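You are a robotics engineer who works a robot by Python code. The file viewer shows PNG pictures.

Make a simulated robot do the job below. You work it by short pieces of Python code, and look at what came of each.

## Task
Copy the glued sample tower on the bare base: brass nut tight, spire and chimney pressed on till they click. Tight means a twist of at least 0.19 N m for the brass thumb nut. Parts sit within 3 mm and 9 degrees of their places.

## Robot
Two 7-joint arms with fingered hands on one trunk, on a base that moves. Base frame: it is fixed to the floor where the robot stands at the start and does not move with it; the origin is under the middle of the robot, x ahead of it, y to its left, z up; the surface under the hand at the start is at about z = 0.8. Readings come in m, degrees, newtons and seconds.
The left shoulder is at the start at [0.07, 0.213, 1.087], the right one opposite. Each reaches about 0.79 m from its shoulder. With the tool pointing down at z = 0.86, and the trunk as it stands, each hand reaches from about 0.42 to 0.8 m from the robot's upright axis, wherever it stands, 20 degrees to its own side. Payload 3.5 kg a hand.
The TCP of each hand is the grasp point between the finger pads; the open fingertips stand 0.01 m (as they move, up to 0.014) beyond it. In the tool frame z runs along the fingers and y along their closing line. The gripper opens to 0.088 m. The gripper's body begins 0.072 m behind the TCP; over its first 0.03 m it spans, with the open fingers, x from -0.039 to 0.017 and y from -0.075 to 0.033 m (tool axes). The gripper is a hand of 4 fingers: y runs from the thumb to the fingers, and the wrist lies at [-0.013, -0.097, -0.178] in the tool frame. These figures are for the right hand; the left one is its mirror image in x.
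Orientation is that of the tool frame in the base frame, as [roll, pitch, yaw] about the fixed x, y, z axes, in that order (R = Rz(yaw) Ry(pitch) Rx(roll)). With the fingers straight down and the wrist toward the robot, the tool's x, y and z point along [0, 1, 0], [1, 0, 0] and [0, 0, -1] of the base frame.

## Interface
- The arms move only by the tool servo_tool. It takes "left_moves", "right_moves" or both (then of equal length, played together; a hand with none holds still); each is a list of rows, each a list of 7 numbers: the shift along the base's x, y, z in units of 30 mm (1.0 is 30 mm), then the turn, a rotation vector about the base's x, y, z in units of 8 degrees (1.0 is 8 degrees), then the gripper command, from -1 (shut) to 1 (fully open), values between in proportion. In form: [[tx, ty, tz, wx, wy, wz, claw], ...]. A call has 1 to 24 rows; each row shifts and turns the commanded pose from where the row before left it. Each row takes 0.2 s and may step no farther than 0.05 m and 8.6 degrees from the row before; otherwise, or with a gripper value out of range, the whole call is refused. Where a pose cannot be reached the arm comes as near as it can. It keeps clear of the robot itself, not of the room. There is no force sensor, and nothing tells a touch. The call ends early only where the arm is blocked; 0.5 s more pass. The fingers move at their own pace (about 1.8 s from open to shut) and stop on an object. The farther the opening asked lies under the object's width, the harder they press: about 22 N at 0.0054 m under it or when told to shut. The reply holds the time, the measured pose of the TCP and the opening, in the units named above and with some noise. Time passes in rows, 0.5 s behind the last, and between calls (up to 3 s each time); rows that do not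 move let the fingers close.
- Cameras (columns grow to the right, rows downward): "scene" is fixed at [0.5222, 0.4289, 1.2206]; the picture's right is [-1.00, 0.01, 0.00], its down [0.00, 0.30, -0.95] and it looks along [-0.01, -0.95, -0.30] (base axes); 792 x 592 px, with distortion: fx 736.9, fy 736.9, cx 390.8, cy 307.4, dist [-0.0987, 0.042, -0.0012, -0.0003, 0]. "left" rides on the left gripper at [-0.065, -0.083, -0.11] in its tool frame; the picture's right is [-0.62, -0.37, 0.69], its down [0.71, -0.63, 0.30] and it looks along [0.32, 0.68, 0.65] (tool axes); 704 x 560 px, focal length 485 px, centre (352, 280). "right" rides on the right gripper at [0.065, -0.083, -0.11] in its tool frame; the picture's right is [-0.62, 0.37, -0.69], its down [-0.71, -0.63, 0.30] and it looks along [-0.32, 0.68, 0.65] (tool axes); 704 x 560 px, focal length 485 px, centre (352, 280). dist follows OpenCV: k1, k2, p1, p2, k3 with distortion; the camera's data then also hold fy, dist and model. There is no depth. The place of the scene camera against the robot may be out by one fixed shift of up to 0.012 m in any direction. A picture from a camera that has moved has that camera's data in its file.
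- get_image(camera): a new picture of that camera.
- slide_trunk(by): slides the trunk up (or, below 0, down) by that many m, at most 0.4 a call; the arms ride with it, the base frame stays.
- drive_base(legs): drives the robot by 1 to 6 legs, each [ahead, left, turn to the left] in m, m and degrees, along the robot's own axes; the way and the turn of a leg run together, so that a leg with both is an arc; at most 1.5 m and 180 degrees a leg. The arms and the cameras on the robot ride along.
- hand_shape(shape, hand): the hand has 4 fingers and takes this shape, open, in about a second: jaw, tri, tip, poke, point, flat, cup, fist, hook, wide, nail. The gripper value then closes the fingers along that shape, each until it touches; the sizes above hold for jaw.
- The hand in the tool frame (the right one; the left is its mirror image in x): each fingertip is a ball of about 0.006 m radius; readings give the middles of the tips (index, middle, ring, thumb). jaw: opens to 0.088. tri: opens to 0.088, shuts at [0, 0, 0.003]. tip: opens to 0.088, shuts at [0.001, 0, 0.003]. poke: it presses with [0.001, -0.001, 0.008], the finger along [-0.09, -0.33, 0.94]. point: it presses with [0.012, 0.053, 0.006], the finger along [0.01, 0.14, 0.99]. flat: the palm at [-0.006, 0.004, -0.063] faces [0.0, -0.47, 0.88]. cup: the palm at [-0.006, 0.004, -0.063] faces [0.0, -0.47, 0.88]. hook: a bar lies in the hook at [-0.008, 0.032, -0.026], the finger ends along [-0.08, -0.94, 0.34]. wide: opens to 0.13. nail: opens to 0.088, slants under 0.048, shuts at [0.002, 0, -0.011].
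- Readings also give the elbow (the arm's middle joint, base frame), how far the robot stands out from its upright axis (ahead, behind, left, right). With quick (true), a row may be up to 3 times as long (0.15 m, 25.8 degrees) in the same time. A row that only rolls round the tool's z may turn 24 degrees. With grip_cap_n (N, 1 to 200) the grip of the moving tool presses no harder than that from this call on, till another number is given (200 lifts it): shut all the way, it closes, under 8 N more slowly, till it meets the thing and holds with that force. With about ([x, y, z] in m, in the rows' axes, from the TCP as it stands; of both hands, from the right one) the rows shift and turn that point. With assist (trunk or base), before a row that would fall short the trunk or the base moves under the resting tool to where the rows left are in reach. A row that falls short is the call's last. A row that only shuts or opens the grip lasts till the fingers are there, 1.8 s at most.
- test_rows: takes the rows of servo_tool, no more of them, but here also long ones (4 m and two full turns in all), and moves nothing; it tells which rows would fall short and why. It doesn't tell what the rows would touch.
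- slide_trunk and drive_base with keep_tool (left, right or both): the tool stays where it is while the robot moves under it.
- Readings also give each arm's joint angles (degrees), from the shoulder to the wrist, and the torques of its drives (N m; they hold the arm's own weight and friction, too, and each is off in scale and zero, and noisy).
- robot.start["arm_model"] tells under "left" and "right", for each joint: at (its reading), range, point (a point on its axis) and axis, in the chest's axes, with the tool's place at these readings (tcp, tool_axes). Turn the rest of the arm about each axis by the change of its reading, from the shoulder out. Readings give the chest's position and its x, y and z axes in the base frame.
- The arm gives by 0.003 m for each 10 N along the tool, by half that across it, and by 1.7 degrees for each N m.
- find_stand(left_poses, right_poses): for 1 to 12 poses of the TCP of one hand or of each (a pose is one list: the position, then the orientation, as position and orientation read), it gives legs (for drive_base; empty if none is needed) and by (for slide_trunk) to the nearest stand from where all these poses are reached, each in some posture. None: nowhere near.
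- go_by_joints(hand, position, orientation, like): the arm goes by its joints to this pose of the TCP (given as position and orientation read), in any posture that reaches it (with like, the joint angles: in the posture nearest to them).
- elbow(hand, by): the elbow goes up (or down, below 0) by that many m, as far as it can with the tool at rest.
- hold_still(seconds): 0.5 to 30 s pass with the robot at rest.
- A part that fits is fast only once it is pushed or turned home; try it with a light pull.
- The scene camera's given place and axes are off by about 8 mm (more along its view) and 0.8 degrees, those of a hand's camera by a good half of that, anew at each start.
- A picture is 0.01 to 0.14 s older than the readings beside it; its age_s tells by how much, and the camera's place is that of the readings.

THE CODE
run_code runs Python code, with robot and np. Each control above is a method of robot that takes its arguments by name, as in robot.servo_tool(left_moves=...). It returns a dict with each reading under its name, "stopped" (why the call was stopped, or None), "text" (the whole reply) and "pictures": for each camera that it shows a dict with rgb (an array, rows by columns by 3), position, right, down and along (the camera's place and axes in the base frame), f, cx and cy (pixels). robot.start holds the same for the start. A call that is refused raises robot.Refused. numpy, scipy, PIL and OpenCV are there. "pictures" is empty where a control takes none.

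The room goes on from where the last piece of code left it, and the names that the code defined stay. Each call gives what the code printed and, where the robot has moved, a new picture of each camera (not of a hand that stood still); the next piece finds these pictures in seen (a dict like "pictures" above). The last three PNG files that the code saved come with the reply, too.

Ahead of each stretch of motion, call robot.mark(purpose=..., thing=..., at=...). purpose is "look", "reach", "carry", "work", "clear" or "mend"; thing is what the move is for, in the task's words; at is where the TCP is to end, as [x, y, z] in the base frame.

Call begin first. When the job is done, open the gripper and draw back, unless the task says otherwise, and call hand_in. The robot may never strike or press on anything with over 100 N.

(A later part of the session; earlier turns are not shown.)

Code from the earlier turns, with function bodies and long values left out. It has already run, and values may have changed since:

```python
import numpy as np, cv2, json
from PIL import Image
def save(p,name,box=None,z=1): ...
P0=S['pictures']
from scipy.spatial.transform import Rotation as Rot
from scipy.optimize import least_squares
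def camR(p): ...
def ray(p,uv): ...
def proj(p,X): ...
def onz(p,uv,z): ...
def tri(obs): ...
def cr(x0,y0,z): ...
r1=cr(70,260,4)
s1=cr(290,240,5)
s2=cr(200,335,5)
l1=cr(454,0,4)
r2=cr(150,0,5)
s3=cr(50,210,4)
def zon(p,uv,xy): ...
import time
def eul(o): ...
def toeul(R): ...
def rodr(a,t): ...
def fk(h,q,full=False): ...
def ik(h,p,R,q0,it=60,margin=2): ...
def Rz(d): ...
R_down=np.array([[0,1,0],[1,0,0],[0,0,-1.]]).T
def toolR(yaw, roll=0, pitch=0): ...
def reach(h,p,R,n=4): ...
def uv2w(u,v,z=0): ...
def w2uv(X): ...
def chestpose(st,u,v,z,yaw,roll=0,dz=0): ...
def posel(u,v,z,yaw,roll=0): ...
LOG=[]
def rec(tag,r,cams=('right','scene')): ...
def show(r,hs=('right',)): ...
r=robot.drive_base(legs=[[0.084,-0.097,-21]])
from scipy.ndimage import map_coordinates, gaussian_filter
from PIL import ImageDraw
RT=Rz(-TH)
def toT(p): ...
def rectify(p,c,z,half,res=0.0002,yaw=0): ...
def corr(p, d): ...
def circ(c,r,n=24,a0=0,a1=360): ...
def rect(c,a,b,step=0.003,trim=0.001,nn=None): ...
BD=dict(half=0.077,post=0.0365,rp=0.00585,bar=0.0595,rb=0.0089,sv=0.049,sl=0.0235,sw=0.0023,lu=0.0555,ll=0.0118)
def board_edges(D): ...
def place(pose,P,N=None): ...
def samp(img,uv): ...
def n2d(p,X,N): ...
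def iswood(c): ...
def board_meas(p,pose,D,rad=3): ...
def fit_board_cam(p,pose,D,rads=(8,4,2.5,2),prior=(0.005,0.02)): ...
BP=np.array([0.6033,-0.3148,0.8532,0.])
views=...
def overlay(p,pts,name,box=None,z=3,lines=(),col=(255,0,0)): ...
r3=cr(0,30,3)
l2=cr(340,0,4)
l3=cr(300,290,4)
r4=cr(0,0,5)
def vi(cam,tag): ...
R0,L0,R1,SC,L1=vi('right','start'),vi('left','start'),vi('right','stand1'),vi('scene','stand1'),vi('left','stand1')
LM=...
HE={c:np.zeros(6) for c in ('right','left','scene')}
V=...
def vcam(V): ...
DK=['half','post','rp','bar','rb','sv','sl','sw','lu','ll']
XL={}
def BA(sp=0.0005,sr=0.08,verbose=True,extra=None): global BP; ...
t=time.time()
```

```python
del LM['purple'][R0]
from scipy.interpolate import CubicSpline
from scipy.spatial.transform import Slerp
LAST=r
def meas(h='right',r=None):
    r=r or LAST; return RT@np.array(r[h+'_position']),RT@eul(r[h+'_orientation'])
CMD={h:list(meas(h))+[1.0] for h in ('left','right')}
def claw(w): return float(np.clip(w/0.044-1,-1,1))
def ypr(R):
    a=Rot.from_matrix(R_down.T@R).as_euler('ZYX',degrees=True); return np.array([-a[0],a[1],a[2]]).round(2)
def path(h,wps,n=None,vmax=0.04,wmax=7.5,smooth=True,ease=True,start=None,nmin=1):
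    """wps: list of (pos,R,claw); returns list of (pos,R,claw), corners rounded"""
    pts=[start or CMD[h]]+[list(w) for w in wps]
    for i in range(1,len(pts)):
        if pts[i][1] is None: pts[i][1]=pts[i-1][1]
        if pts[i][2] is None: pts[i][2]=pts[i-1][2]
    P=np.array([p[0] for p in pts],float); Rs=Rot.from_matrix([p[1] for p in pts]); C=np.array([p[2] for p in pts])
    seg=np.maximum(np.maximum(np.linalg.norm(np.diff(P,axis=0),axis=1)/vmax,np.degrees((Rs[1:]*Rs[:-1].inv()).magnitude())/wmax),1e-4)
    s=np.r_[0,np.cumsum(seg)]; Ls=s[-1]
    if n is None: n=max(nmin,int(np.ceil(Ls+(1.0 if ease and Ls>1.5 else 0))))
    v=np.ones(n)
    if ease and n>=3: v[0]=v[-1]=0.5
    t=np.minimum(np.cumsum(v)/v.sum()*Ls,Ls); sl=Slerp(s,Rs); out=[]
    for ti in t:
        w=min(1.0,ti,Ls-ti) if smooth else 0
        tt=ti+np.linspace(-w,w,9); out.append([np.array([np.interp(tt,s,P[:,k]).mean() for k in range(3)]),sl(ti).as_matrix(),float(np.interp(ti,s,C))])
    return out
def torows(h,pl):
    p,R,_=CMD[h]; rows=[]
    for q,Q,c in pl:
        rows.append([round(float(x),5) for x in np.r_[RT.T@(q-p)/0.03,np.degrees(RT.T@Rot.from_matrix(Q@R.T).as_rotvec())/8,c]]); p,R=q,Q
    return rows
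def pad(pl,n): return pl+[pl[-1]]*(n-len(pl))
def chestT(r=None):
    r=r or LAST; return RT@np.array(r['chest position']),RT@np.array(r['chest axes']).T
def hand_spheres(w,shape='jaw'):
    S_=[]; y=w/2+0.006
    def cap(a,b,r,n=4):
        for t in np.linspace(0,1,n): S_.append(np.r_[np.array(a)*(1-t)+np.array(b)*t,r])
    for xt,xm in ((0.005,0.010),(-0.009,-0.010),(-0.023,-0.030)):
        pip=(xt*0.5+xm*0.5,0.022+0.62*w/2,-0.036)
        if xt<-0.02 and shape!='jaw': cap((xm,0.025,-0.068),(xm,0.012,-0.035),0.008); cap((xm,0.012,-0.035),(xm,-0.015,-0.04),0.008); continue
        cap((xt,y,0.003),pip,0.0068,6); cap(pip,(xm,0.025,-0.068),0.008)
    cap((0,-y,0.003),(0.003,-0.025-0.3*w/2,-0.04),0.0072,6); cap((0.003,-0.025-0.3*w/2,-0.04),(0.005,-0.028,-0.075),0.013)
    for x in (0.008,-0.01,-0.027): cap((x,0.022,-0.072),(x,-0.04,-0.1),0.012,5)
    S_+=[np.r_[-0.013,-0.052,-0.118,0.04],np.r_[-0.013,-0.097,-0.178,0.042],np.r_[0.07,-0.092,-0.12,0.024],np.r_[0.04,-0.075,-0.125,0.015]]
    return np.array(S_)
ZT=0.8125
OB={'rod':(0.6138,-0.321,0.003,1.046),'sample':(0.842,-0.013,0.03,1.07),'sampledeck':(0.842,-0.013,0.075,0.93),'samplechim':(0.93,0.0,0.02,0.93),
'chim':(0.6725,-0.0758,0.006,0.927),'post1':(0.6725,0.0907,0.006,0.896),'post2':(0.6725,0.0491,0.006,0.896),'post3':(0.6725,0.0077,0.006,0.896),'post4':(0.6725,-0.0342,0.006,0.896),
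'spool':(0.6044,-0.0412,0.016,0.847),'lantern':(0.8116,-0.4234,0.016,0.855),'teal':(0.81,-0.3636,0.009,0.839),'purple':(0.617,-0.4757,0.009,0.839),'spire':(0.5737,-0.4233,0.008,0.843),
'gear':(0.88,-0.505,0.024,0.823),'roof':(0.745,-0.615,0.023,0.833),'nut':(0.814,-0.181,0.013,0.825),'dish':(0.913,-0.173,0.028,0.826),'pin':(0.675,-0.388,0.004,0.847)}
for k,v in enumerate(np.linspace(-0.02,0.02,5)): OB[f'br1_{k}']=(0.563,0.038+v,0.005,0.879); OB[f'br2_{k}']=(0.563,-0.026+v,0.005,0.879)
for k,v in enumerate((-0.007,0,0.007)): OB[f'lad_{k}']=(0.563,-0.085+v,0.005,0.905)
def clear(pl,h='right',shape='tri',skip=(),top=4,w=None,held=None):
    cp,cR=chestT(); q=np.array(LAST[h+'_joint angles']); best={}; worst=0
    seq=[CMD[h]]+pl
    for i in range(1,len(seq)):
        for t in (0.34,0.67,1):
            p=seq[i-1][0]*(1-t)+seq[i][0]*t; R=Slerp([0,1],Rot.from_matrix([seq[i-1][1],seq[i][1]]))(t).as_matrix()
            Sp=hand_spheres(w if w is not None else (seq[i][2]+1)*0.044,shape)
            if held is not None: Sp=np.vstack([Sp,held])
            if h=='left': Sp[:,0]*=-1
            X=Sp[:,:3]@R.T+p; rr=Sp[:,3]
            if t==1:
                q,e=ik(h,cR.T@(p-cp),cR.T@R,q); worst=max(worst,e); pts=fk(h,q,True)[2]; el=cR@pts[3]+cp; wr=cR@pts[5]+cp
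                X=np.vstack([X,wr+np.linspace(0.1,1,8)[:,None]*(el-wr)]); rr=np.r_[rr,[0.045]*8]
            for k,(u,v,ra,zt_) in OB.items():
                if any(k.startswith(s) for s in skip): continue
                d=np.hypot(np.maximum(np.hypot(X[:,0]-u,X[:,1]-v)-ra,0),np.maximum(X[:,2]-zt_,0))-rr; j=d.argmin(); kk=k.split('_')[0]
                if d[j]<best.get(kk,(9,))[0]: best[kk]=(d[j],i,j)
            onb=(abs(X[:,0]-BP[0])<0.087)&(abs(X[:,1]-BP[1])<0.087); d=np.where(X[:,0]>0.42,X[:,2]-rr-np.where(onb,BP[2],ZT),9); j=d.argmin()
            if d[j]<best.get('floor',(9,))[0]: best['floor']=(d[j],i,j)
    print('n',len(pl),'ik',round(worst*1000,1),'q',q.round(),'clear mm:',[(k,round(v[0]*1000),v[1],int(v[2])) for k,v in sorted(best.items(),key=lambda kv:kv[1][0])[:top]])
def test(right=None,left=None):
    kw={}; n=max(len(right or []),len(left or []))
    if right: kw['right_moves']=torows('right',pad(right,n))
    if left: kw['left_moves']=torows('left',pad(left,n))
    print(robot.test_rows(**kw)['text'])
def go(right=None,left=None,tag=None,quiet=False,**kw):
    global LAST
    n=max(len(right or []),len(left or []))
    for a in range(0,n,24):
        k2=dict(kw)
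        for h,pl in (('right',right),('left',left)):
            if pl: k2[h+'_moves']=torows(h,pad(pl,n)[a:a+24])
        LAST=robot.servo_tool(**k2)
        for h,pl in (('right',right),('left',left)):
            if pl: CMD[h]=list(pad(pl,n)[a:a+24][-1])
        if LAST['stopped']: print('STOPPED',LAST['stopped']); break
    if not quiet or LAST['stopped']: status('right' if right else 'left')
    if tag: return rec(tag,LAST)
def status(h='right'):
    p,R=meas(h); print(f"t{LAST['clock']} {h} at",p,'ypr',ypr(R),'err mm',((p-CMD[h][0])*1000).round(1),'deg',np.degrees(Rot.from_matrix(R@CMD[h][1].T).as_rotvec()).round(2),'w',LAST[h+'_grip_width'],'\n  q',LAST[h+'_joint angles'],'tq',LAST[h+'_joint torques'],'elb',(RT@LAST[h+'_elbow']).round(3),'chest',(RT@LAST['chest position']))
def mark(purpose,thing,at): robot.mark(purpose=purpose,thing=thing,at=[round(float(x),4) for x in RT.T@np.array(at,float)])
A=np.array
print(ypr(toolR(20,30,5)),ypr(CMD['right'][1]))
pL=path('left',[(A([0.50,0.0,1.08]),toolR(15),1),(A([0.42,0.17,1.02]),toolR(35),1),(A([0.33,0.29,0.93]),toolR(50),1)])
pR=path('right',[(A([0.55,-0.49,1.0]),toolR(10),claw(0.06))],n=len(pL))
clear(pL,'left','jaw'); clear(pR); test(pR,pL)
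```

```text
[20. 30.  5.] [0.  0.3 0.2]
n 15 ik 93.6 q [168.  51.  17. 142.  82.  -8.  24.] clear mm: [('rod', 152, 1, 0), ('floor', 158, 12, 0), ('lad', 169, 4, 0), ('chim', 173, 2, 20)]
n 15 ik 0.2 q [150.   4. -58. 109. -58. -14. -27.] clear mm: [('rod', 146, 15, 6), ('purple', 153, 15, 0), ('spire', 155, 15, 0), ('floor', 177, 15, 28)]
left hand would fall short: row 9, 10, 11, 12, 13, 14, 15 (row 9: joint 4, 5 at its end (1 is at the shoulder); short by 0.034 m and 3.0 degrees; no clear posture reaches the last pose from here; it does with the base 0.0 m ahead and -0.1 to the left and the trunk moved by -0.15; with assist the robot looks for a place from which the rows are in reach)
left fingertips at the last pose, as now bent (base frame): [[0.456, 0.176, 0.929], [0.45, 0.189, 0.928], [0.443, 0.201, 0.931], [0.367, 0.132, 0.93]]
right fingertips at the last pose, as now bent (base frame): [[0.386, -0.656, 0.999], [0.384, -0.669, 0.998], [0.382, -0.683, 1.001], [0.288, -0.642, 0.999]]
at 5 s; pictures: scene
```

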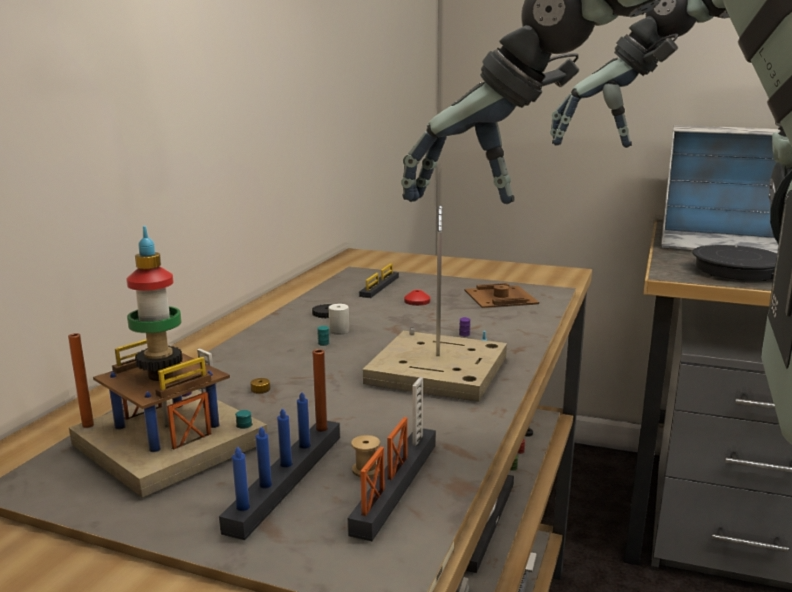

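```python
for wps in ([(A([0.54,0.05,1.08]),toolR(15,0,-10),1),(A([0.46,0.28,1.0]),toolR(35,0,-20),1),(A([0.36,0.40,0.90]),toolR(50,0,-30),1)],
            [(A([0.54,0.05,1.08]),toolR(15,0,-5),1),(A([0.46,0.30,1.0]),toolR(35,0,-10),1),(A([0.34,0.44,0.88]),toolR(50,0,-15),1)]):
    pL=path('left',wps,vmax=0.045); clear(pL,'left','jaw'); test(None,pL)
```

```text
n 16 ik 83.1 q [168.  71. -41. 142.  82. 102.  44.] clear mm: [('floor', 128, 15, 0), ('rod', 153, 1, 0), ('chim', 168, 3, 0), ('lad', 176, 3, 10)]
left hand would fall short: row 8, 9, 10, 11, 12, 13, 14, 15, 16 (row 8: joint 4 at its end (1 is at the shoulder); short by 0.012 m and 1.0 degrees; the last pose is in reach with the trunk moved by 0.1 m; with assist the robot looks for a place from which the rows are in reach)
left fingertips at the last pose, as now bent (base frame): [[0.518, 0.265, 0.924], [0.513, 0.278, 0.924], [0.504, 0.289, 0.926], [0.44, 0.227, 0.875]]
n 17 ik 64.4 q [168.  35. -80. 142. -39.  38. -43.] clear mm: [('floor', 114, 15, 0), ('rod', 153, 1, 0), ('chim', 166, 3, 0), ('lad', 174, 3, 0)]
left hand would fall short: row 10, 11, 12, 13, 14, 15, 16, 17 (row 10: joint 1, 4 at its end (1 is at the shoulder); short by 0.045 m and 3.0 degrees; the last pose is in reach with the trunk moved by 0.05 m; with assist the robot looks for a place from which the rows are in reach)
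left fingertips at the last pose, as now bent (base frame): [[0.518, 0.312, 0.892], [0.512, 0.325, 0.891], [0.505, 0.336, 0.894], [0.431, 0.27, 0.867]]
at 5 s; pictures: scene
```

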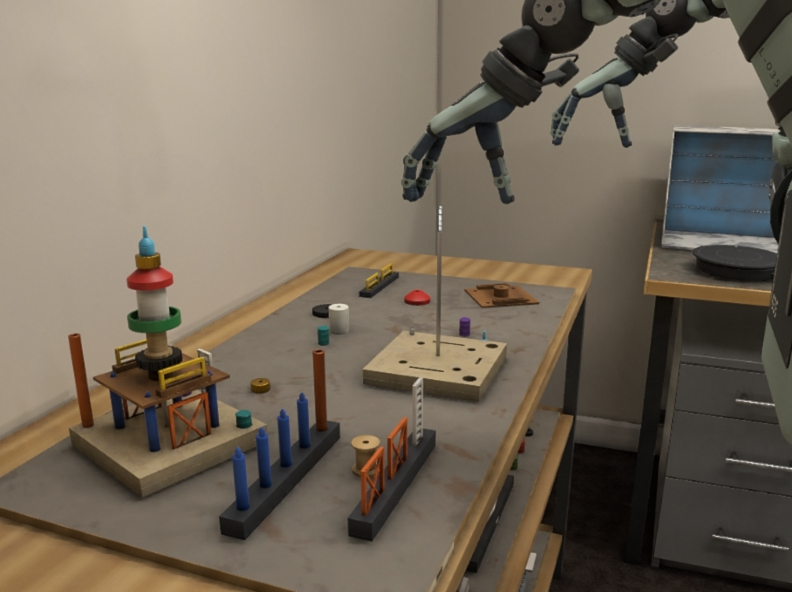

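```python
cp,cR=chestT()
def fkT(h,q):
    x,R,pts,_=fk(h,q,True); return cR@x+cp,cR@R,cR@pts[3]+cp,cR@pts[5]+cp
for q in ([0,15,0,90,0,0,0],[0,15,0,90,60,0,0],[0,20,-40,100,60,0,0],[0,20,40,100,60,0,0],[10,30,-30,100,60,-30,10],[40,60,0,110,60,-30,10],[90,60,20,110,60,-30,10]):
    x,R,e,w=fkT('left',q); print(q,x.round(3),ypr(R),'elb',e.round(2),'wr',w.round(2))
q0=np.array(LAST['left_joint angles'])
for qp in ([10,25,-30,100,60,-30,10],[0,25,-45,105,60,-20,10]):
    print(qp)
    for t in np.linspace(0,1,7):
        x,R,e,w=fkT('left',q0*(1-t)+t*np.array(qp)); print(x.round(3),ypr(R),'elb',e.round(2),'wr',w.round(2))
```

```text
[0, 15, 0, 90, 0, 0, 0] [-0.353  0.196  0.8  ] [  0.03  15.09 127.05] elb [0.14 0.21 0.8 ] wr [-0.15  0.22  0.77]
[0, 15, 0, 90, 60, 0, 0] [-0.228  0.43   0.864] [-60.83   7.44 140.17] elb [0.14 0.21 0.8 ] wr [-0.12  0.28  0.79]
[0, 20, -40, 100, 60, 0, 0] [0.017 0.613 1.018] [-96.02 -11.47 152.25] elb [0.15 0.25 0.82] wr [-0.01  0.45  0.91]
[0, 20, 40, 100, 60, 0, 0] [-0.278  0.139  0.846] [-19.68  10.27 138.82] elb [0.15 0.22 0.8 ] wr [-0.09  0.1   0.78]
[10, 30, -30, 100, 60, -30, 10] [-0.051  0.502  1.102] [ -94.41    6.87 -167.65] elb [0.19 0.29 0.84] wr [-0.02  0.44  0.91]
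[40, 60, 0, 110, 60, -30, 10] [-0.161  0.302  0.972] [ -55.25   52.   -161.72] elb [0.24 0.39 0.96] wr [-0.01  0.37  0.86]
[90, 60, 20, 110, 60, -30, 10] [0.153 0.241 0.713] [46.74 44.28 85.14] elb [0.33 0.38 1.06] wr [0.32 0.32 0.8 ]
[10, 25, -30, 100, 60, -30, 10]
[ 0.543 -0.165  1.091] [0.05 0.09 0.09] elb [0.31 0.06 1.34] wr [ 0.45 -0.15  1.27]
[ 0.568 -0.043  0.909] [13.6   9.37 22.65] elb [0.41 0.09 1.26] wr [ 0.55 -0.07  1.11]
[0.468 0.092 0.736] [18.21 27.93 44.93] elb [0.46 0.13 1.15] wr [0.55 0.03 0.91]
[0.276 0.226 0.655] [ 5.52 49.04 74.9 ] elb [0.46 0.16 1.02] wr [0.43 0.14 0.76]
[0.07  0.347 0.708] [-39.59  57.07 130.07] elb [0.4  0.2  0.91] wr [0.25 0.25 0.7 ]
[-0.055  0.442  0.873] [-77.92  37.96 172.7 ] elb [0.3  0.24 0.84] wr [0.08 0.35 0.75]
[-0.046  0.505  1.07 ] [ -94.66    7.27 -172.6 ] elb [0.19 0.27 0.83] wr [-0.02  0.43  0.88]
[0, 25, -45, 105, 60, -20, 10]
[ 0.543 -0.165  1.091] [0.05 0.09 0.09] elb [0.31 0.06 1.34] wr [ 0.45 -0.15  1.27]
[ 0.569 -0.024  0.891] [14.37 11.88 22.47] elb [0.41 0.09 1.25] wr [ 0.56 -0.06  1.09]
[0.447 0.133 0.713] [16.76 33.63 45.33] elb [0.46 0.13 1.13] wr [0.53 0.06 0.88]
[0.231 0.287 0.659] [-6.42 55.23 83.07] elb [0.45 0.17 0.99] wr [0.38 0.18 0.74]
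[0.036 0.418 0.763] [-61.89  52.38 145.29] elb [0.38 0.21 0.89] wr [0.19 0.3  0.72]
[-0.031  0.511  0.962] [-90.06  23.58 173.31] elb [0.27 0.24 0.83] wr [0.05 0.39 0.82]
[0.061 0.556 1.133] [-105.38  -11.59  178.13] elb [0.15 0.28 0.83] wr [0.01 0.46 0.96]
at 5 s; pictures: none, as the robot has not moved
```

```python
for wps in ([(A([0.58,0.10,1.03]),toolR(5),1),(A([0.48,0.38,0.93]),toolR(35),1),(A([0.33,0.44,0.82]),toolR(55),1),(A([0.22,0.44,0.74]),toolR(70),1)],):
    pL=path('left',wps,vmax=0.045); clear(pL,'left','jaw'); test(None,pL)
```

```text
n 22 ik 51.1 q [168.  62. -90. 135. -34.  49. -36.] clear mm: [('floor', 40, 17, 0), ('post1', 128, 8, 0), ('post2', 137, 7, 0), ('chim', 138, 4, 0)]
left hand would fall short: row 13, 14, 15, 16, 17, 18, 19, 20, 21, 22 (row 13: joint 1, 5 at its end (1 is at the shoulder); short by 0.032 m and 3.0 degrees; another posture of the arm reaches the last pose; with assist the robot looks for a place from which the rows are in reach)
left fingertips at the last pose, as now bent (base frame): [[0.398, 0.37, 0.739], [0.388, 0.38, 0.738], [0.377, 0.389, 0.741], [0.329, 0.298, 0.74]]
at 5 s; pictures: scene
```

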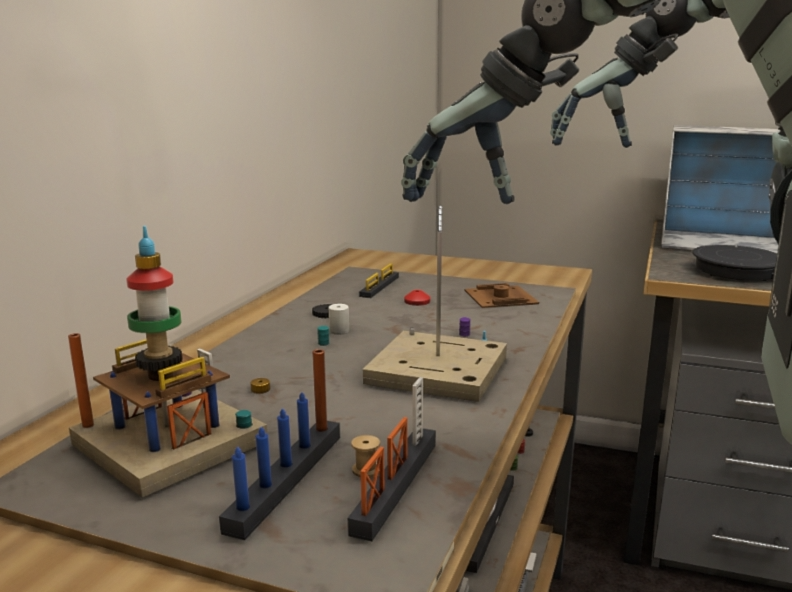

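```python
for wps in ([(A([0.60,0.0,1.17]),toolR(0,0,-20),1),(A([0.60,0.22,1.27]),toolR(0,0,-45),1)],
            [(A([0.60,0.0,1.17]),toolR(-10,0,-15),1),(A([0.60,0.22,1.27]),toolR(-20,0,-35),1)],
            [(A([0.60,0.0,1.17]),toolR(0,0,-20),1),(A([0.62,0.18,1.25]),toolR(0,0,-35),1)]):
    pL=path('left',wps,vmax=0.045); clear(pL,'left','jaw'); test(None,pL)
```

```text
n 11 ik 0.1 q [168.  65.  63. 115.  62.  14. -42.] clear mm: [('rod', 152, 1, 0), ('chim', 180, 1, 20), ('lad', 186, 1, 20), ('sample', 191, 4, 20)]
every row is in reach
left fingertips at the last pose, as now bent (base frame): [[0.669, -0.024, 1.304], [0.675, -0.011, 1.304], [0.679, 0.003, 1.306], [0.605, 0.006, 1.235]]
n 11 ik 0.1 q [168.  65.  59.  99.  55. -15. -62.] clear mm: [('rod', 152, 1, 0), ('chim', 180, 1, 20), ('lad', 186, 1, 20), ('sample', 187, 4, 20)]
every row is in reach
left fingertips at the last pose, as now bent (base frame): [[0.665, -0.037, 1.298], [0.675, -0.027, 1.297], [0.683, -0.015, 1.3], [0.607, 0.02, 1.241]]
n 10 ik 0.1 q [168.  51.  56. 109.  61.   6. -34.] clear mm: [('rod', 152, 1, 0), ('chim', 180, 1, 20), ('lad', 186, 1, 20), ('sample', 191, 4, 20)]
every row is in reach
left fingertips at the last pose, as now bent (base frame): [[0.678, -0.07, 1.278], [0.685, -0.057, 1.277], [0.688, -0.043, 1.28], [0.604, -0.036, 1.222]]
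at 5 s; pictures: scene
```

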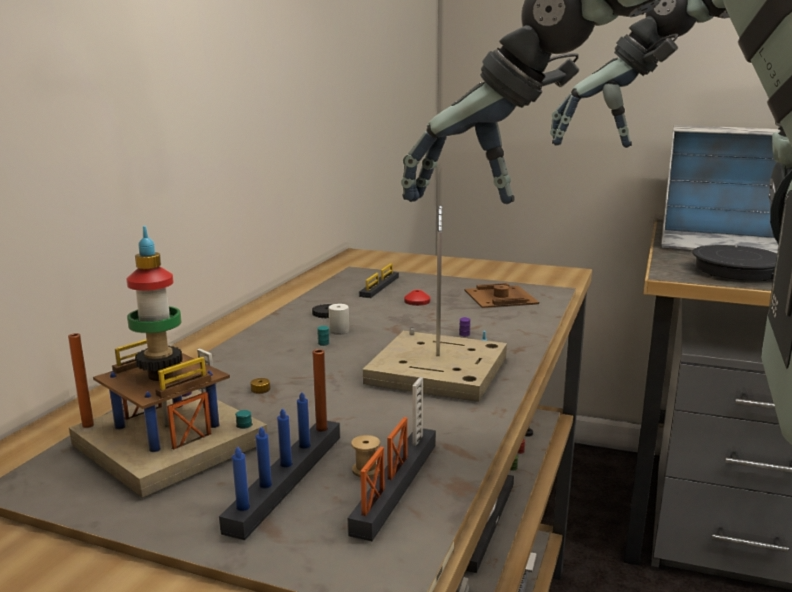

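```python
mark('reach','purple barrel',[0.617,-0.4757,0.836])
LAST=robot.hand_shape(shape='tri',hand='right'); print(LAST['right_fingertips'],LAST['right_grip_width'])
pL=path('left',[(A([0.60,0.0,1.17]),toolR(0,0,-20),1),(A([0.60,0.22,1.27]),toolR(0,0,-45),1)],vmax=0.045)
pR=path('right',[(A([0.56,-0.48,0.99]),toolR(25),claw(0.06))],n=len(pL))
L=go(pR,pL,tag='v1'); status('left'); print(LAST['right_fingertips'])
```

```text
[[0.0068, 0.0493, 0.0021], [-0.0069, 0.0493, 0.003], [-0.0213, -0.0059, -0.0414], [0.0005, -0.049, 0.0007]] 0.0862
t9.4 right at [ 0.557  -0.4787  0.9903] ypr [25.  -0.4  0.1] err mm [-3.   1.3  0.3] deg [-0.4  -0.08 -0.  ] w 0.0597 
  q [145.5, 7.5, -58.5, 102.6, -66.8, -17.6, -35.5] tq [10.43, -4.91, -2.09, -3.71, -0.53, 0.23, 0.04] elb [ 0.345 -0.356  1.317] chest [ 0.1021 -0.0792  1.0865]
t9.4 left at [0.5953 0.224  1.2709] ypr [ -0.1   0.1 -45. ] err mm [-4.7  4.   0.9] deg [ 0.1 -0.  -0.1] w 0.0877 
  q [157.4, 67.0, 78.7, 115.0, 69.4, 15.4, -44.4] tq [6.63, -8.44, 4.33, -2.63, -1.03, 0.43, -0.03] elb [0.23  0.395 1.216] chest [ 0.1021 -0.0792  1.0865]
[[0.0064, 0.0362, 0.0037], [-0.007, 0.0362, 0.0029], [-0.0204, -0.0058, -0.0475], [-0.0009, -0.0357, 0.0032]]
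at 9 s; pictures: scene, right, left
```

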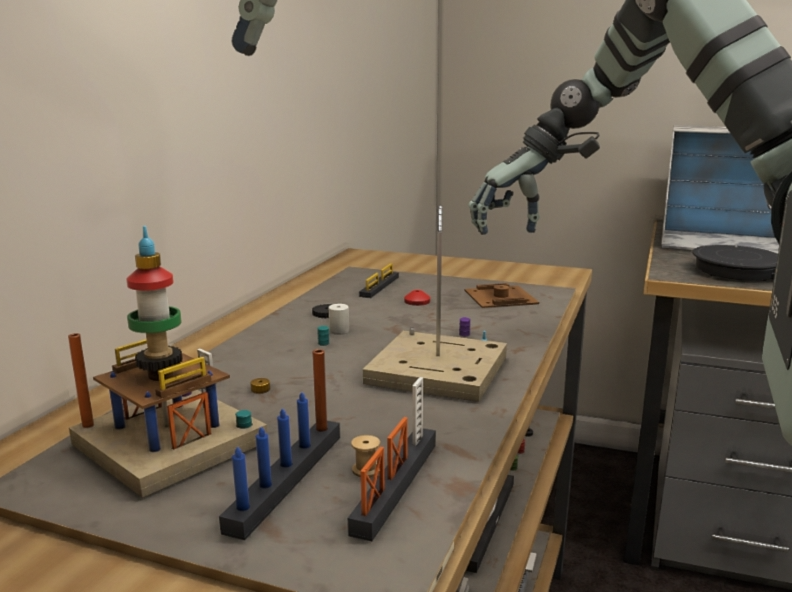

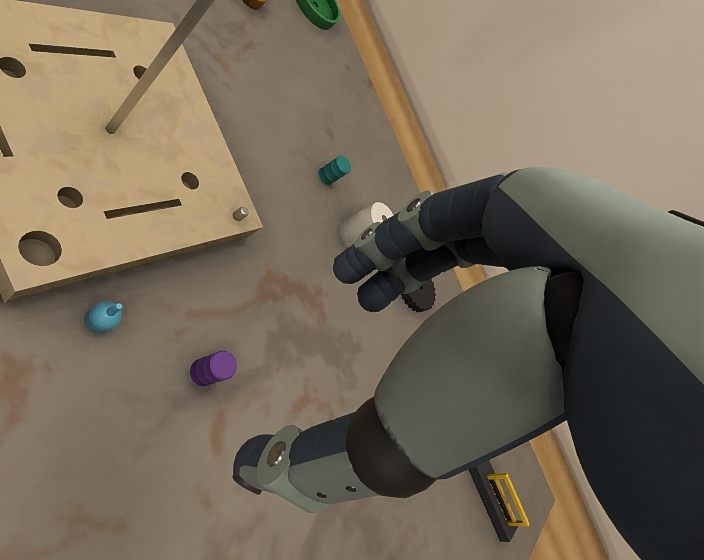

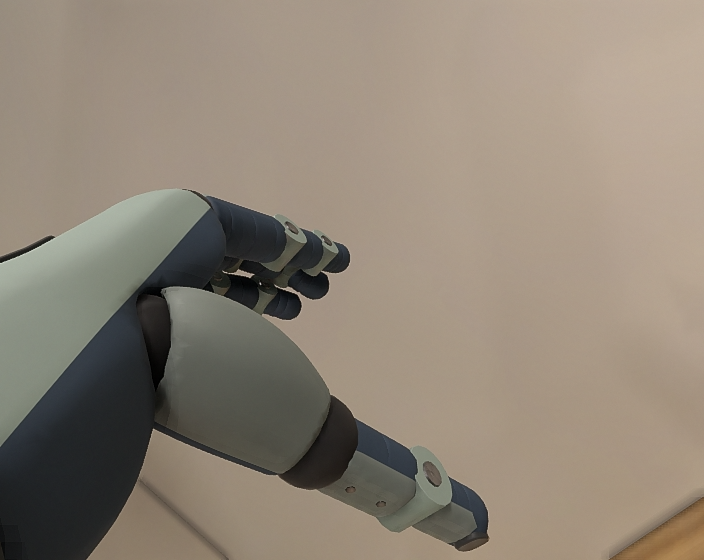

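```python
LOG[-1]['cmd']=[x for x in CMD['right']]
def addview(L,cam='right',rads=(8,4,2.5,2)):
    V=dict(cam=cam,tag=L['tag'],p=toT(L['p'][cam]),n=np.zeros(6),L=L)
    pc=corr(V['p'],HE[cam]); d,n,e=fit_board_cam(pc,BP,BD,rads,prior=(0.002,0.005))
    V['d0']=HE[cam]+d; print(L['tag'],'board fit',(camR(pc).T@d[:3]*1000).round(2),np.degrees(camR(pc).T@d[3:]).round(2),n,round(e,2))
    views.append(V); return len(views)-1
i=addview(LOG[-1])
V=views[i]; p=corr(V['p'],V['d0'])
overlay(p,proj(p,np.array(list(XL.values()))),'a.png',(60,130,400,420),4)
R=eul(LAST['right_orientation']); p=LOG[-1]['p']['right']; print(R.T@(p['position']-np.array(LAST['right_position'])),'\n',camR(p)@R)
```

```text
v1 board fit [-0.02  0.25  0.41] [-0.01  0.03 -0.1 ] 209 0.16
[ 0.0657 -0.0828 -0.1102] 
 [[-0.62    0.3689 -0.6925]
 [-0.7147 -0.6296  0.3044]
 [-0.3236  0.6837  0.6541]]
at 9 s; pictures: a.png
```

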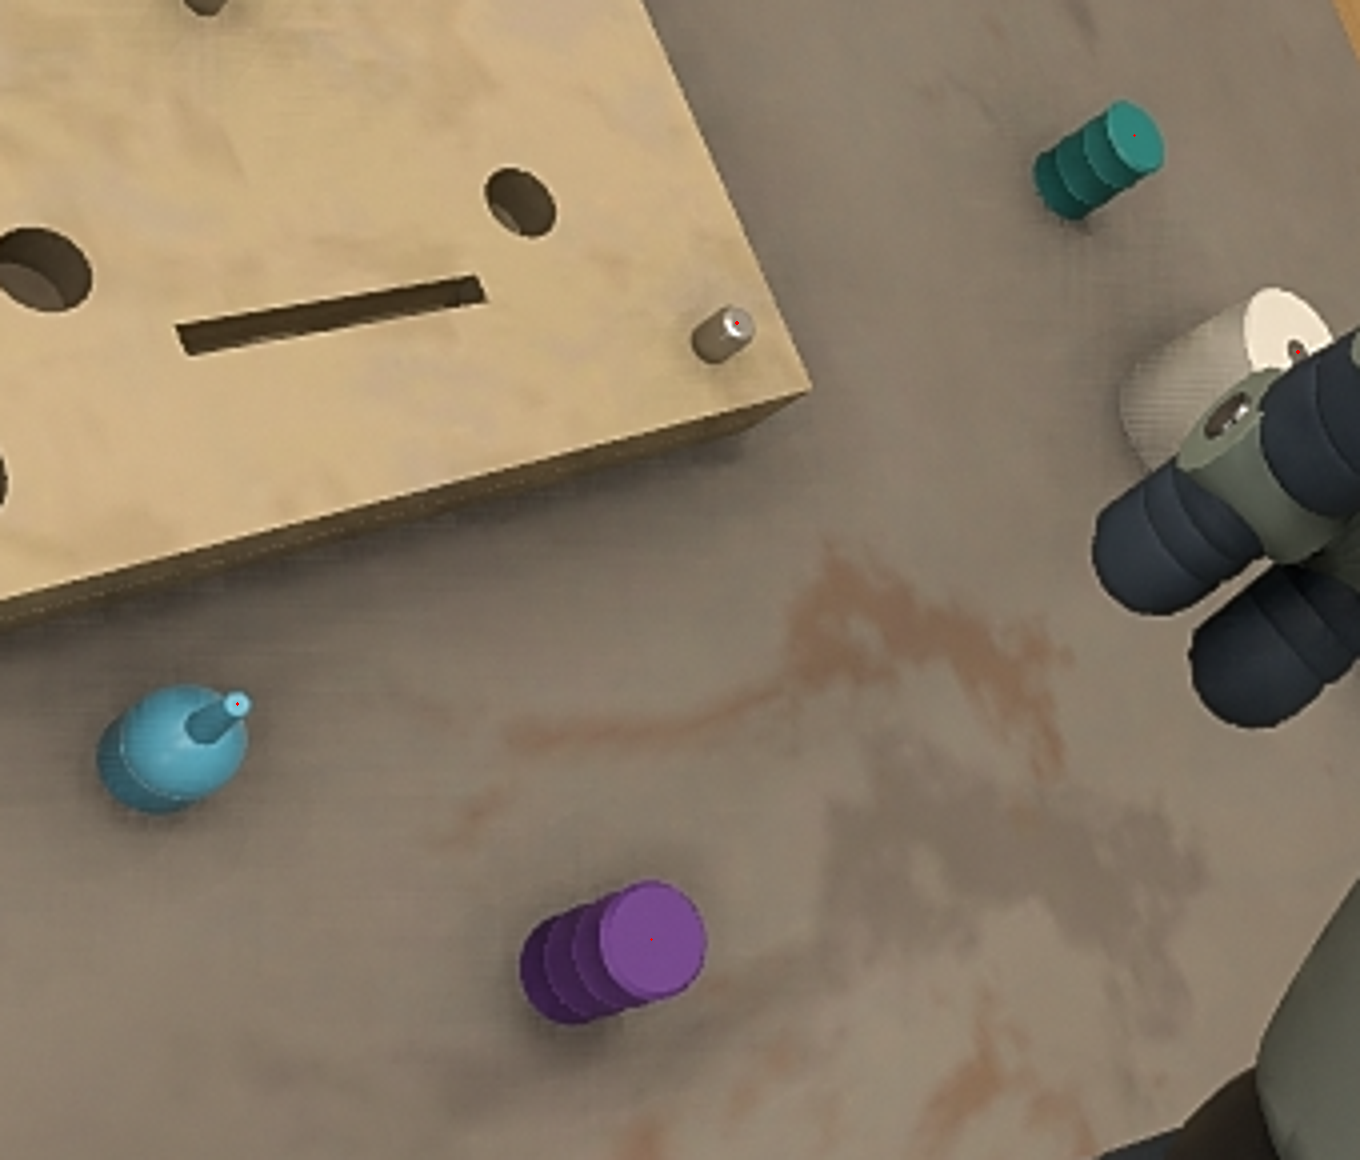

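```python
MR=A([[-0.62,0.3685,-0.693],[-0.7147,-0.6297,0.3043],[-0.324,0.6837,0.654]]); U,_,Vt=np.linalg.svd(MR); MR=U@Vt; MP=A([0.065,-0.083,-0.11])
def toolfrom(p):
    p=toT(p); R=camR(p).T@MR; return p['position']-R@MP,R
def toolcam(rgb=None,he=None):
    p=dict(position=MP,right=MR[0],down=MR[1],along=MR[2],f=485.2,cx=352.,cy=280.,rgb=rgb); return corr(p,HE['right'] if he is None else he)
for L in LOG:
    a,R=toolfrom(L['p']['right']); print(L['tag'],a,ypr(R),(meas('right',L['r'])[0]-a)*1000)
print('cmd',CMD['right'][0])
def ballpts(p,c,r,n=36):
    d=np.array(c)-p['position']; D=np.linalg.norm(d); d/=D; a=np.cross(d,p['down']); a/=np.linalg.norm(a); b=np.cross(d,a); t=np.linspace(0,2*np.pi,n,endpoint=False)
    return proj(p,np.array(c)+r/np.sqrt(1-(r/D)**2)*(np.cos(t)[:,None]*a+np.sin(t)[:,None]*b))
ims=[]
for L in (LOG[1],LOG[2]):
    p=toolcam(L['p']['right']['rgb']); tips=L['r']['right_fingertips']
    ims.append(overlay(p,np.vstack([ballpts(p,t,0.006) for t in tips]),None,(190,210,450,560),3))
def hcat(ims,name):
    W=sum(i.width for i in ims); im=Image.new('RGB',(W,max(i.height for i in ims))); x=0
    for i in ims: im.paste(i,(x,0)); x+=i.width
    im.save(name)
hcat(ims,'a.png')
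```

```text
start [ 0.4808 -0.2902  1.1179] [20.95  0.01  0.11] [2.3566 1.6071 1.0748]
stand1 [ 0.4468 -0.524   1.1168] [-0.04  0.26  0.14] [ 1.3344 -0.0217  1.8944]
v1 [ 0.557  -0.4779  0.9905] [25.02 -0.38  0.11] [ 0.0858 -0.743  -0.1756]
cmd [ 0.56 -0.48  0.99]
at 9 s; pictures: a.png
```

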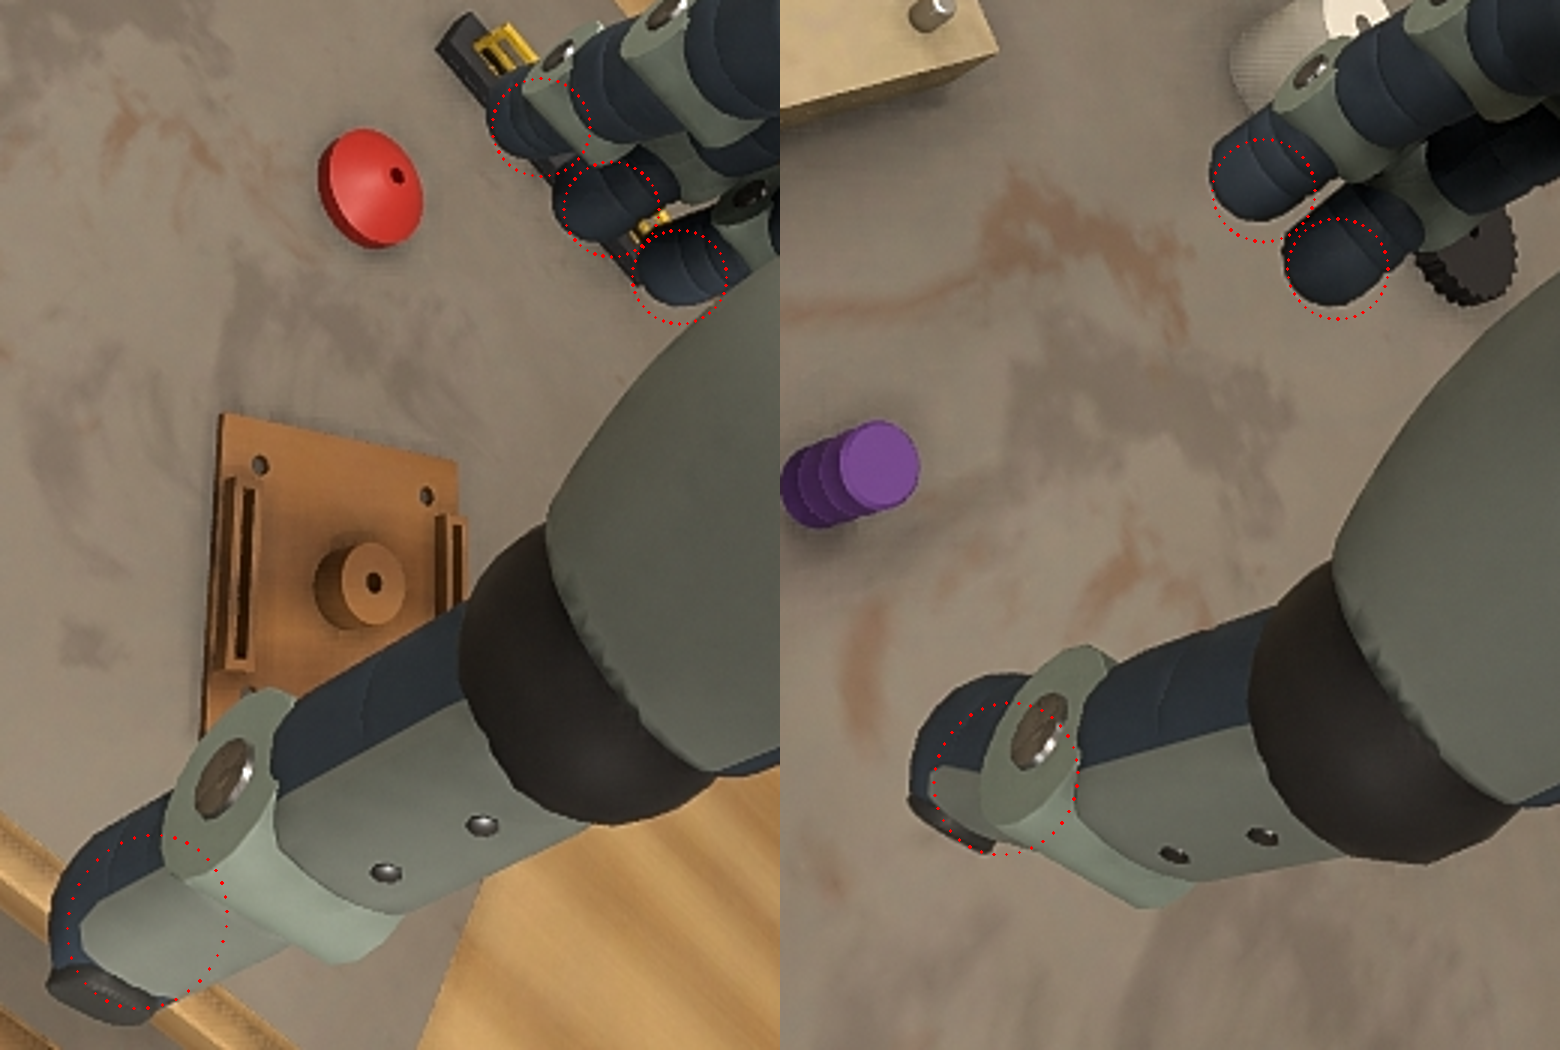

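```python
r5=cr(60,130,4); R2=vi('right','v1')
LM['teal'][R2]=r5(1135,137); LM['purple'][R2]=r5(652,939); LM['spire'][R2]=r5(237,704); LM['pintop'][R2]=r5(737,323); LM['lantern'][R2]=r5(1297,352)
TIPS=[([0.0066,0.0362,0.0033],(348.75,267.5)),([-0.007,0.0362,0.003],(373.5,295.75)),([-0.0005,-0.0357,0.003],(258.3,460.7)),
      ([0.005,0.0493,0.002],(368.3,247.7)),([-0.009,0.05,0.0026],(390.7,275.3)),([-0.0226,0.05,0.0003],(417,296.3)),([0.0003,-0.0495,0.001],(235,516.7))]
def tipres(he): 
    p=toolcam(he=he['right']); return np.concatenate([(proj(p,a)-b)/3.0 for a,b in TIPS])
BA(extra=tipres); print(tipres(HE)*3); print(XL['purple'],XL['teal'])
def true(L=None): return toolfrom((L or LOG[-1])['p']['right'])
OFFLOG=[]
def sync(show=True):
    p,R=true(); e=p-CMD['right'][0]; er=np.degrees(Rot.from_matrix(R@CMD['right'][1].T).as_rotvec()); OFFLOG.append((LOG[-1]['tag'],e,er))
    if show: print('true',p,ypr(R),'true-cmd mm',(e*1000).round(2),'deg',er.round(2))
    CMD['right'][0]=p; CMD['right'][1]=R
sync()
g=XL['purple']
pl=path('right',[(A([g[0]-0.003,g[1],0.90]),toolR(5),claw(0.04)),(A([g[0],g[1],0.862]),toolR(0),claw(0.036))]); clear(pl)
L=go(pl,tag='v2'); sync()
```

```text
cost 69.979389485453 BP [ 0.6148 -0.3228  0.8349  0.0539] sd [0.0011 0.0006 0.0015 0.124 ]
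{'half': np.float64(79.89), 'post': np.float64(37.9), 'rp': np.float64(6.12), 'bar': np.float64(61.87), 'rb': np.float64(9.3), 'sv': np.float64(50.89), 'sl': np.float64(24.28), 'sw': np.float64(2.28), 'lu': np.float64(57.9), 'll': np.float64(12.27)}
right [2.9129 4.8198 5.298 ] [-0.1659 -0.1286  0.066 ] sd [0.4187 0.4974 1.1838]
left [-0.0937  0.2071 -2.1602] [-0.4585  0.1351 -0.0057] sd [1.1962 0.9835 1.2506]
scene [-0.313   2.399   2.1328] [-0.618  -0.3281  0.2897] sd [2.5129 1.6964 2.7488]
right start [0.16 0.14 0.04] [ 0.05 -0.02  0.02]
left start [0.02 0.02 0.03] [-0.    0.01 -0.04]
right stand1 [ 0.13  0.   -0.1 ] [-0.03  0.03  0.03]
scene stand1 [ 0.  0. -0.] [ 0. -0.  0.]
left stand1 [-0.06 -0.02  0.  ] [0.   0.01 0.05]
right v1 [-0.24 -0.14  0.04] [-0.    0.02 -0.05]
{('b', 0): 0.12, ('b', 2): 0.12, ('b', 3): 0.24, ('b', 4): 0.09, ('b', 5): 0.15, ('pintop', 3): 0.93}
[ 0.706   0.5778  0.243  -0.506   3.1576  2.8014 -0.3492  0.39   -0.5934 -0.5198 -1.3132  2.0236 -0.8187 -2.2393]
[ 0.6184 -0.4777  0.8373] [ 0.8114 -0.3658  0.8373]
true [ 0.557  -0.4779  0.9905] [25.02 -0.38  0.11] true-cmd mm [-3.05  2.07  0.48] deg [-0.39 -0.06  0.02]
n 5 ik 0.0 q [127.   5. -45. 102. -46.   8. -13.] clear mm: [('purple', 17, 5, 28), ('floor', 39, 5, 28), ('spire', 46, 5, 28), ('pin', 81, 5, 0)]
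t10.8 right at [ 0.6195 -0.4778  0.8623] ypr [ 0.   0.4 -0.1] err mm [ 1.  -0.1  0.3] deg [ 0.4 -0.1 -0. ] w 0.0327 
  q [128.0, 5.5, -44.4, 102.4, -45.1, 8.0, -14.0] tq [13.52, -3.08, -3.03, -3.02, -0.33, 0.27, 0.01] elb [ 0.411 -0.339  1.25 ] chest [ 0.1023 -0.0791  1.0873]
true [ 0.6178 -0.478   0.8618] [-0.11  0.38 -0.12] true-cmd mm [-0.62 -0.23 -0.16] deg [ 0.38 -0.12 -0.11]
at 11 s; pictures: scene, right
```

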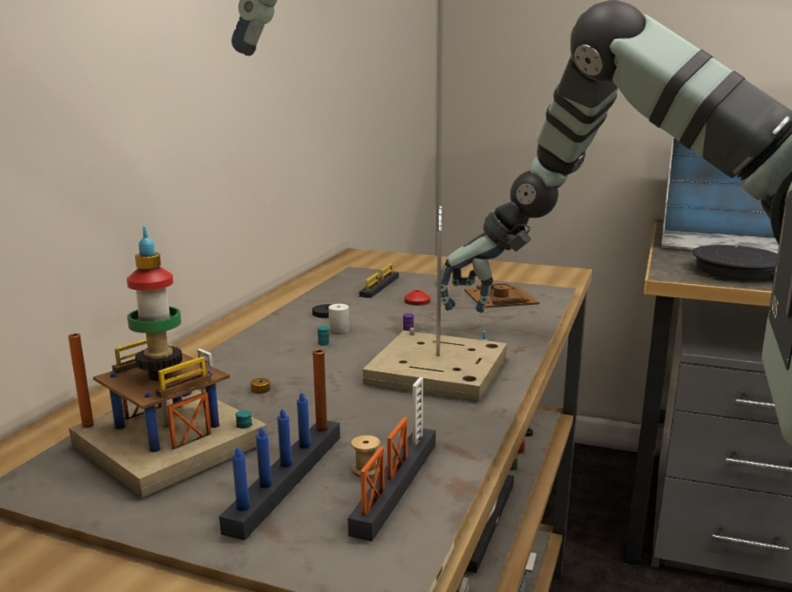

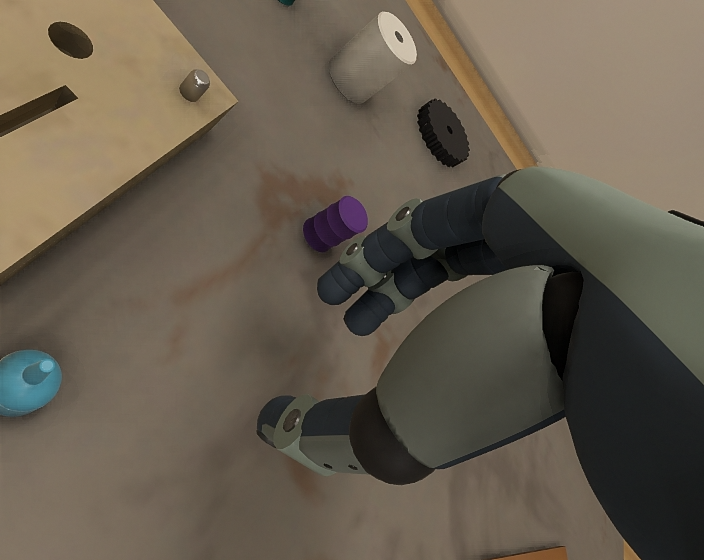

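```python
def diffscene(a,b,name='a.png'):
    d=np.abs(gaussian_filter(a['rgb'].astype(float),(0.7,0.7,0))-gaussian_filter(b['rgb'].astype(float),(0.7,0.7,0))).max(2)
    im=(0.35*b['rgb']).astype(np.uint8); im[d>18]=(255,255,0); Image.fromarray(im).save(name)
diffscene(LOG[-2]['p']['scene'],LOG[-1]['p']['scene'])
i=addview(LOG[-1]); V=views[i]; p=corr(V['p'],HE['right'])
overlay(p,proj(p,np.array(list(XL.values()))),'b.png',(160,0,490,290),4)
save(LOG[-1]['p']['scene'],'c.png',(380,270,520,350),8)
```

```text
v2 board fit [-0.16  1.32  0.74] [-0.11  0.09  0.12] 55 0.27
at 11 s; pictures: a.png, b.png, c.png
```

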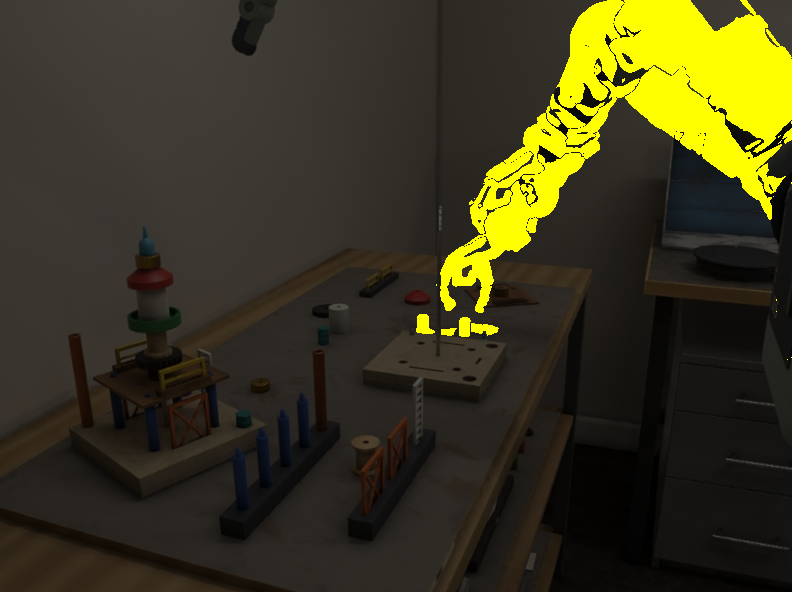

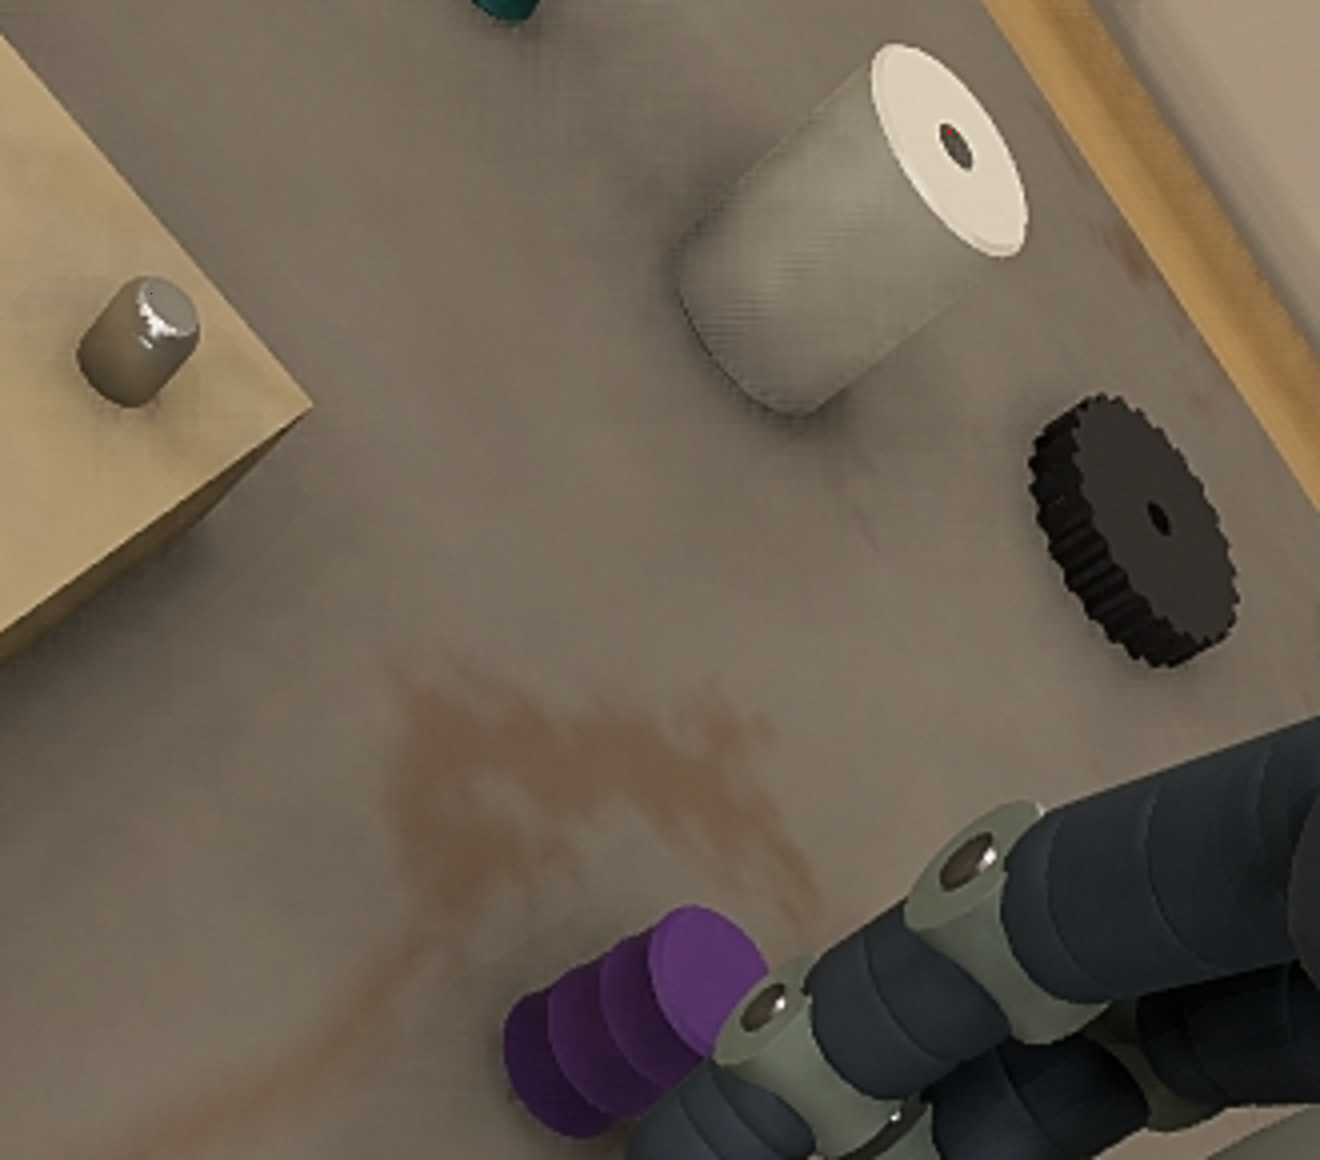

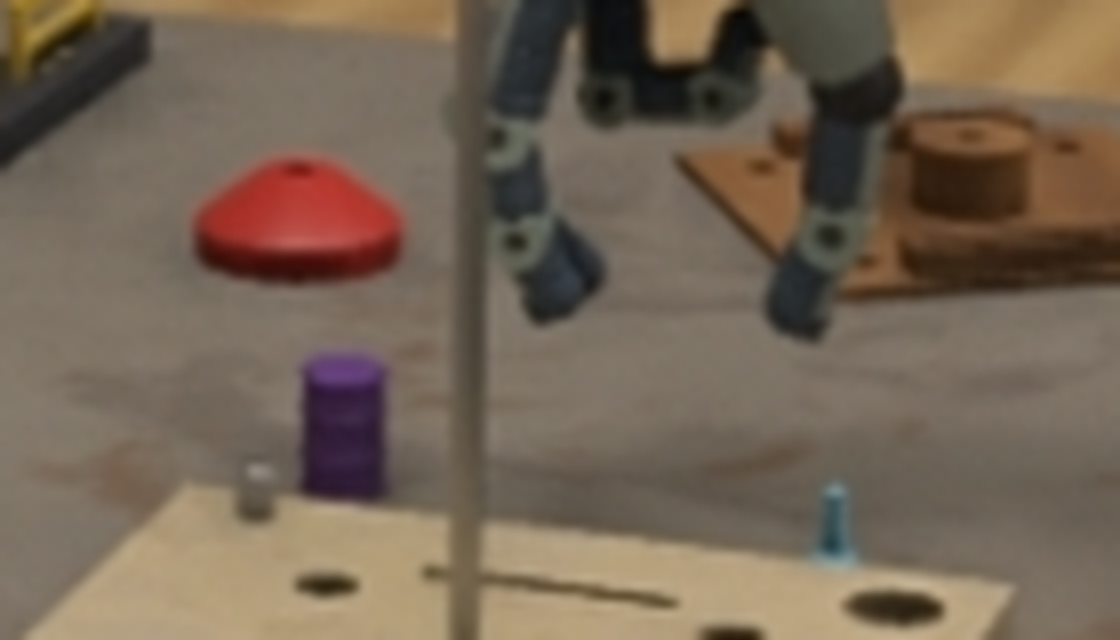

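```python
views.pop(); prev=LOG[-1]
L=rec('v2b',LAST); 
print(true(prev)[0],true(L)[0],toolfrom(seen['right'])[0], ypr(true(L)[1]))
i=addview(L); V=views[i]; p=corr(V['p'],HE['right'])
overlay(p,proj(p,np.array(list(XL.values()))),'b.png',(160,0,490,290),4)
save(L['p']['scene'],'c.png',(380,270,520,350),8)
```

```text
[ 0.6178 -0.478   0.8618] [ 0.6181 -0.478   0.8618] [ 0.6179 -0.4779  0.8618] [-0.07  0.36 -0.1 ]
v2b board fit [-0.41  1.45  0.65] [-0.15  0.02  0.09] 55 0.29
at 11 s; pictures: b.png, c.png
```

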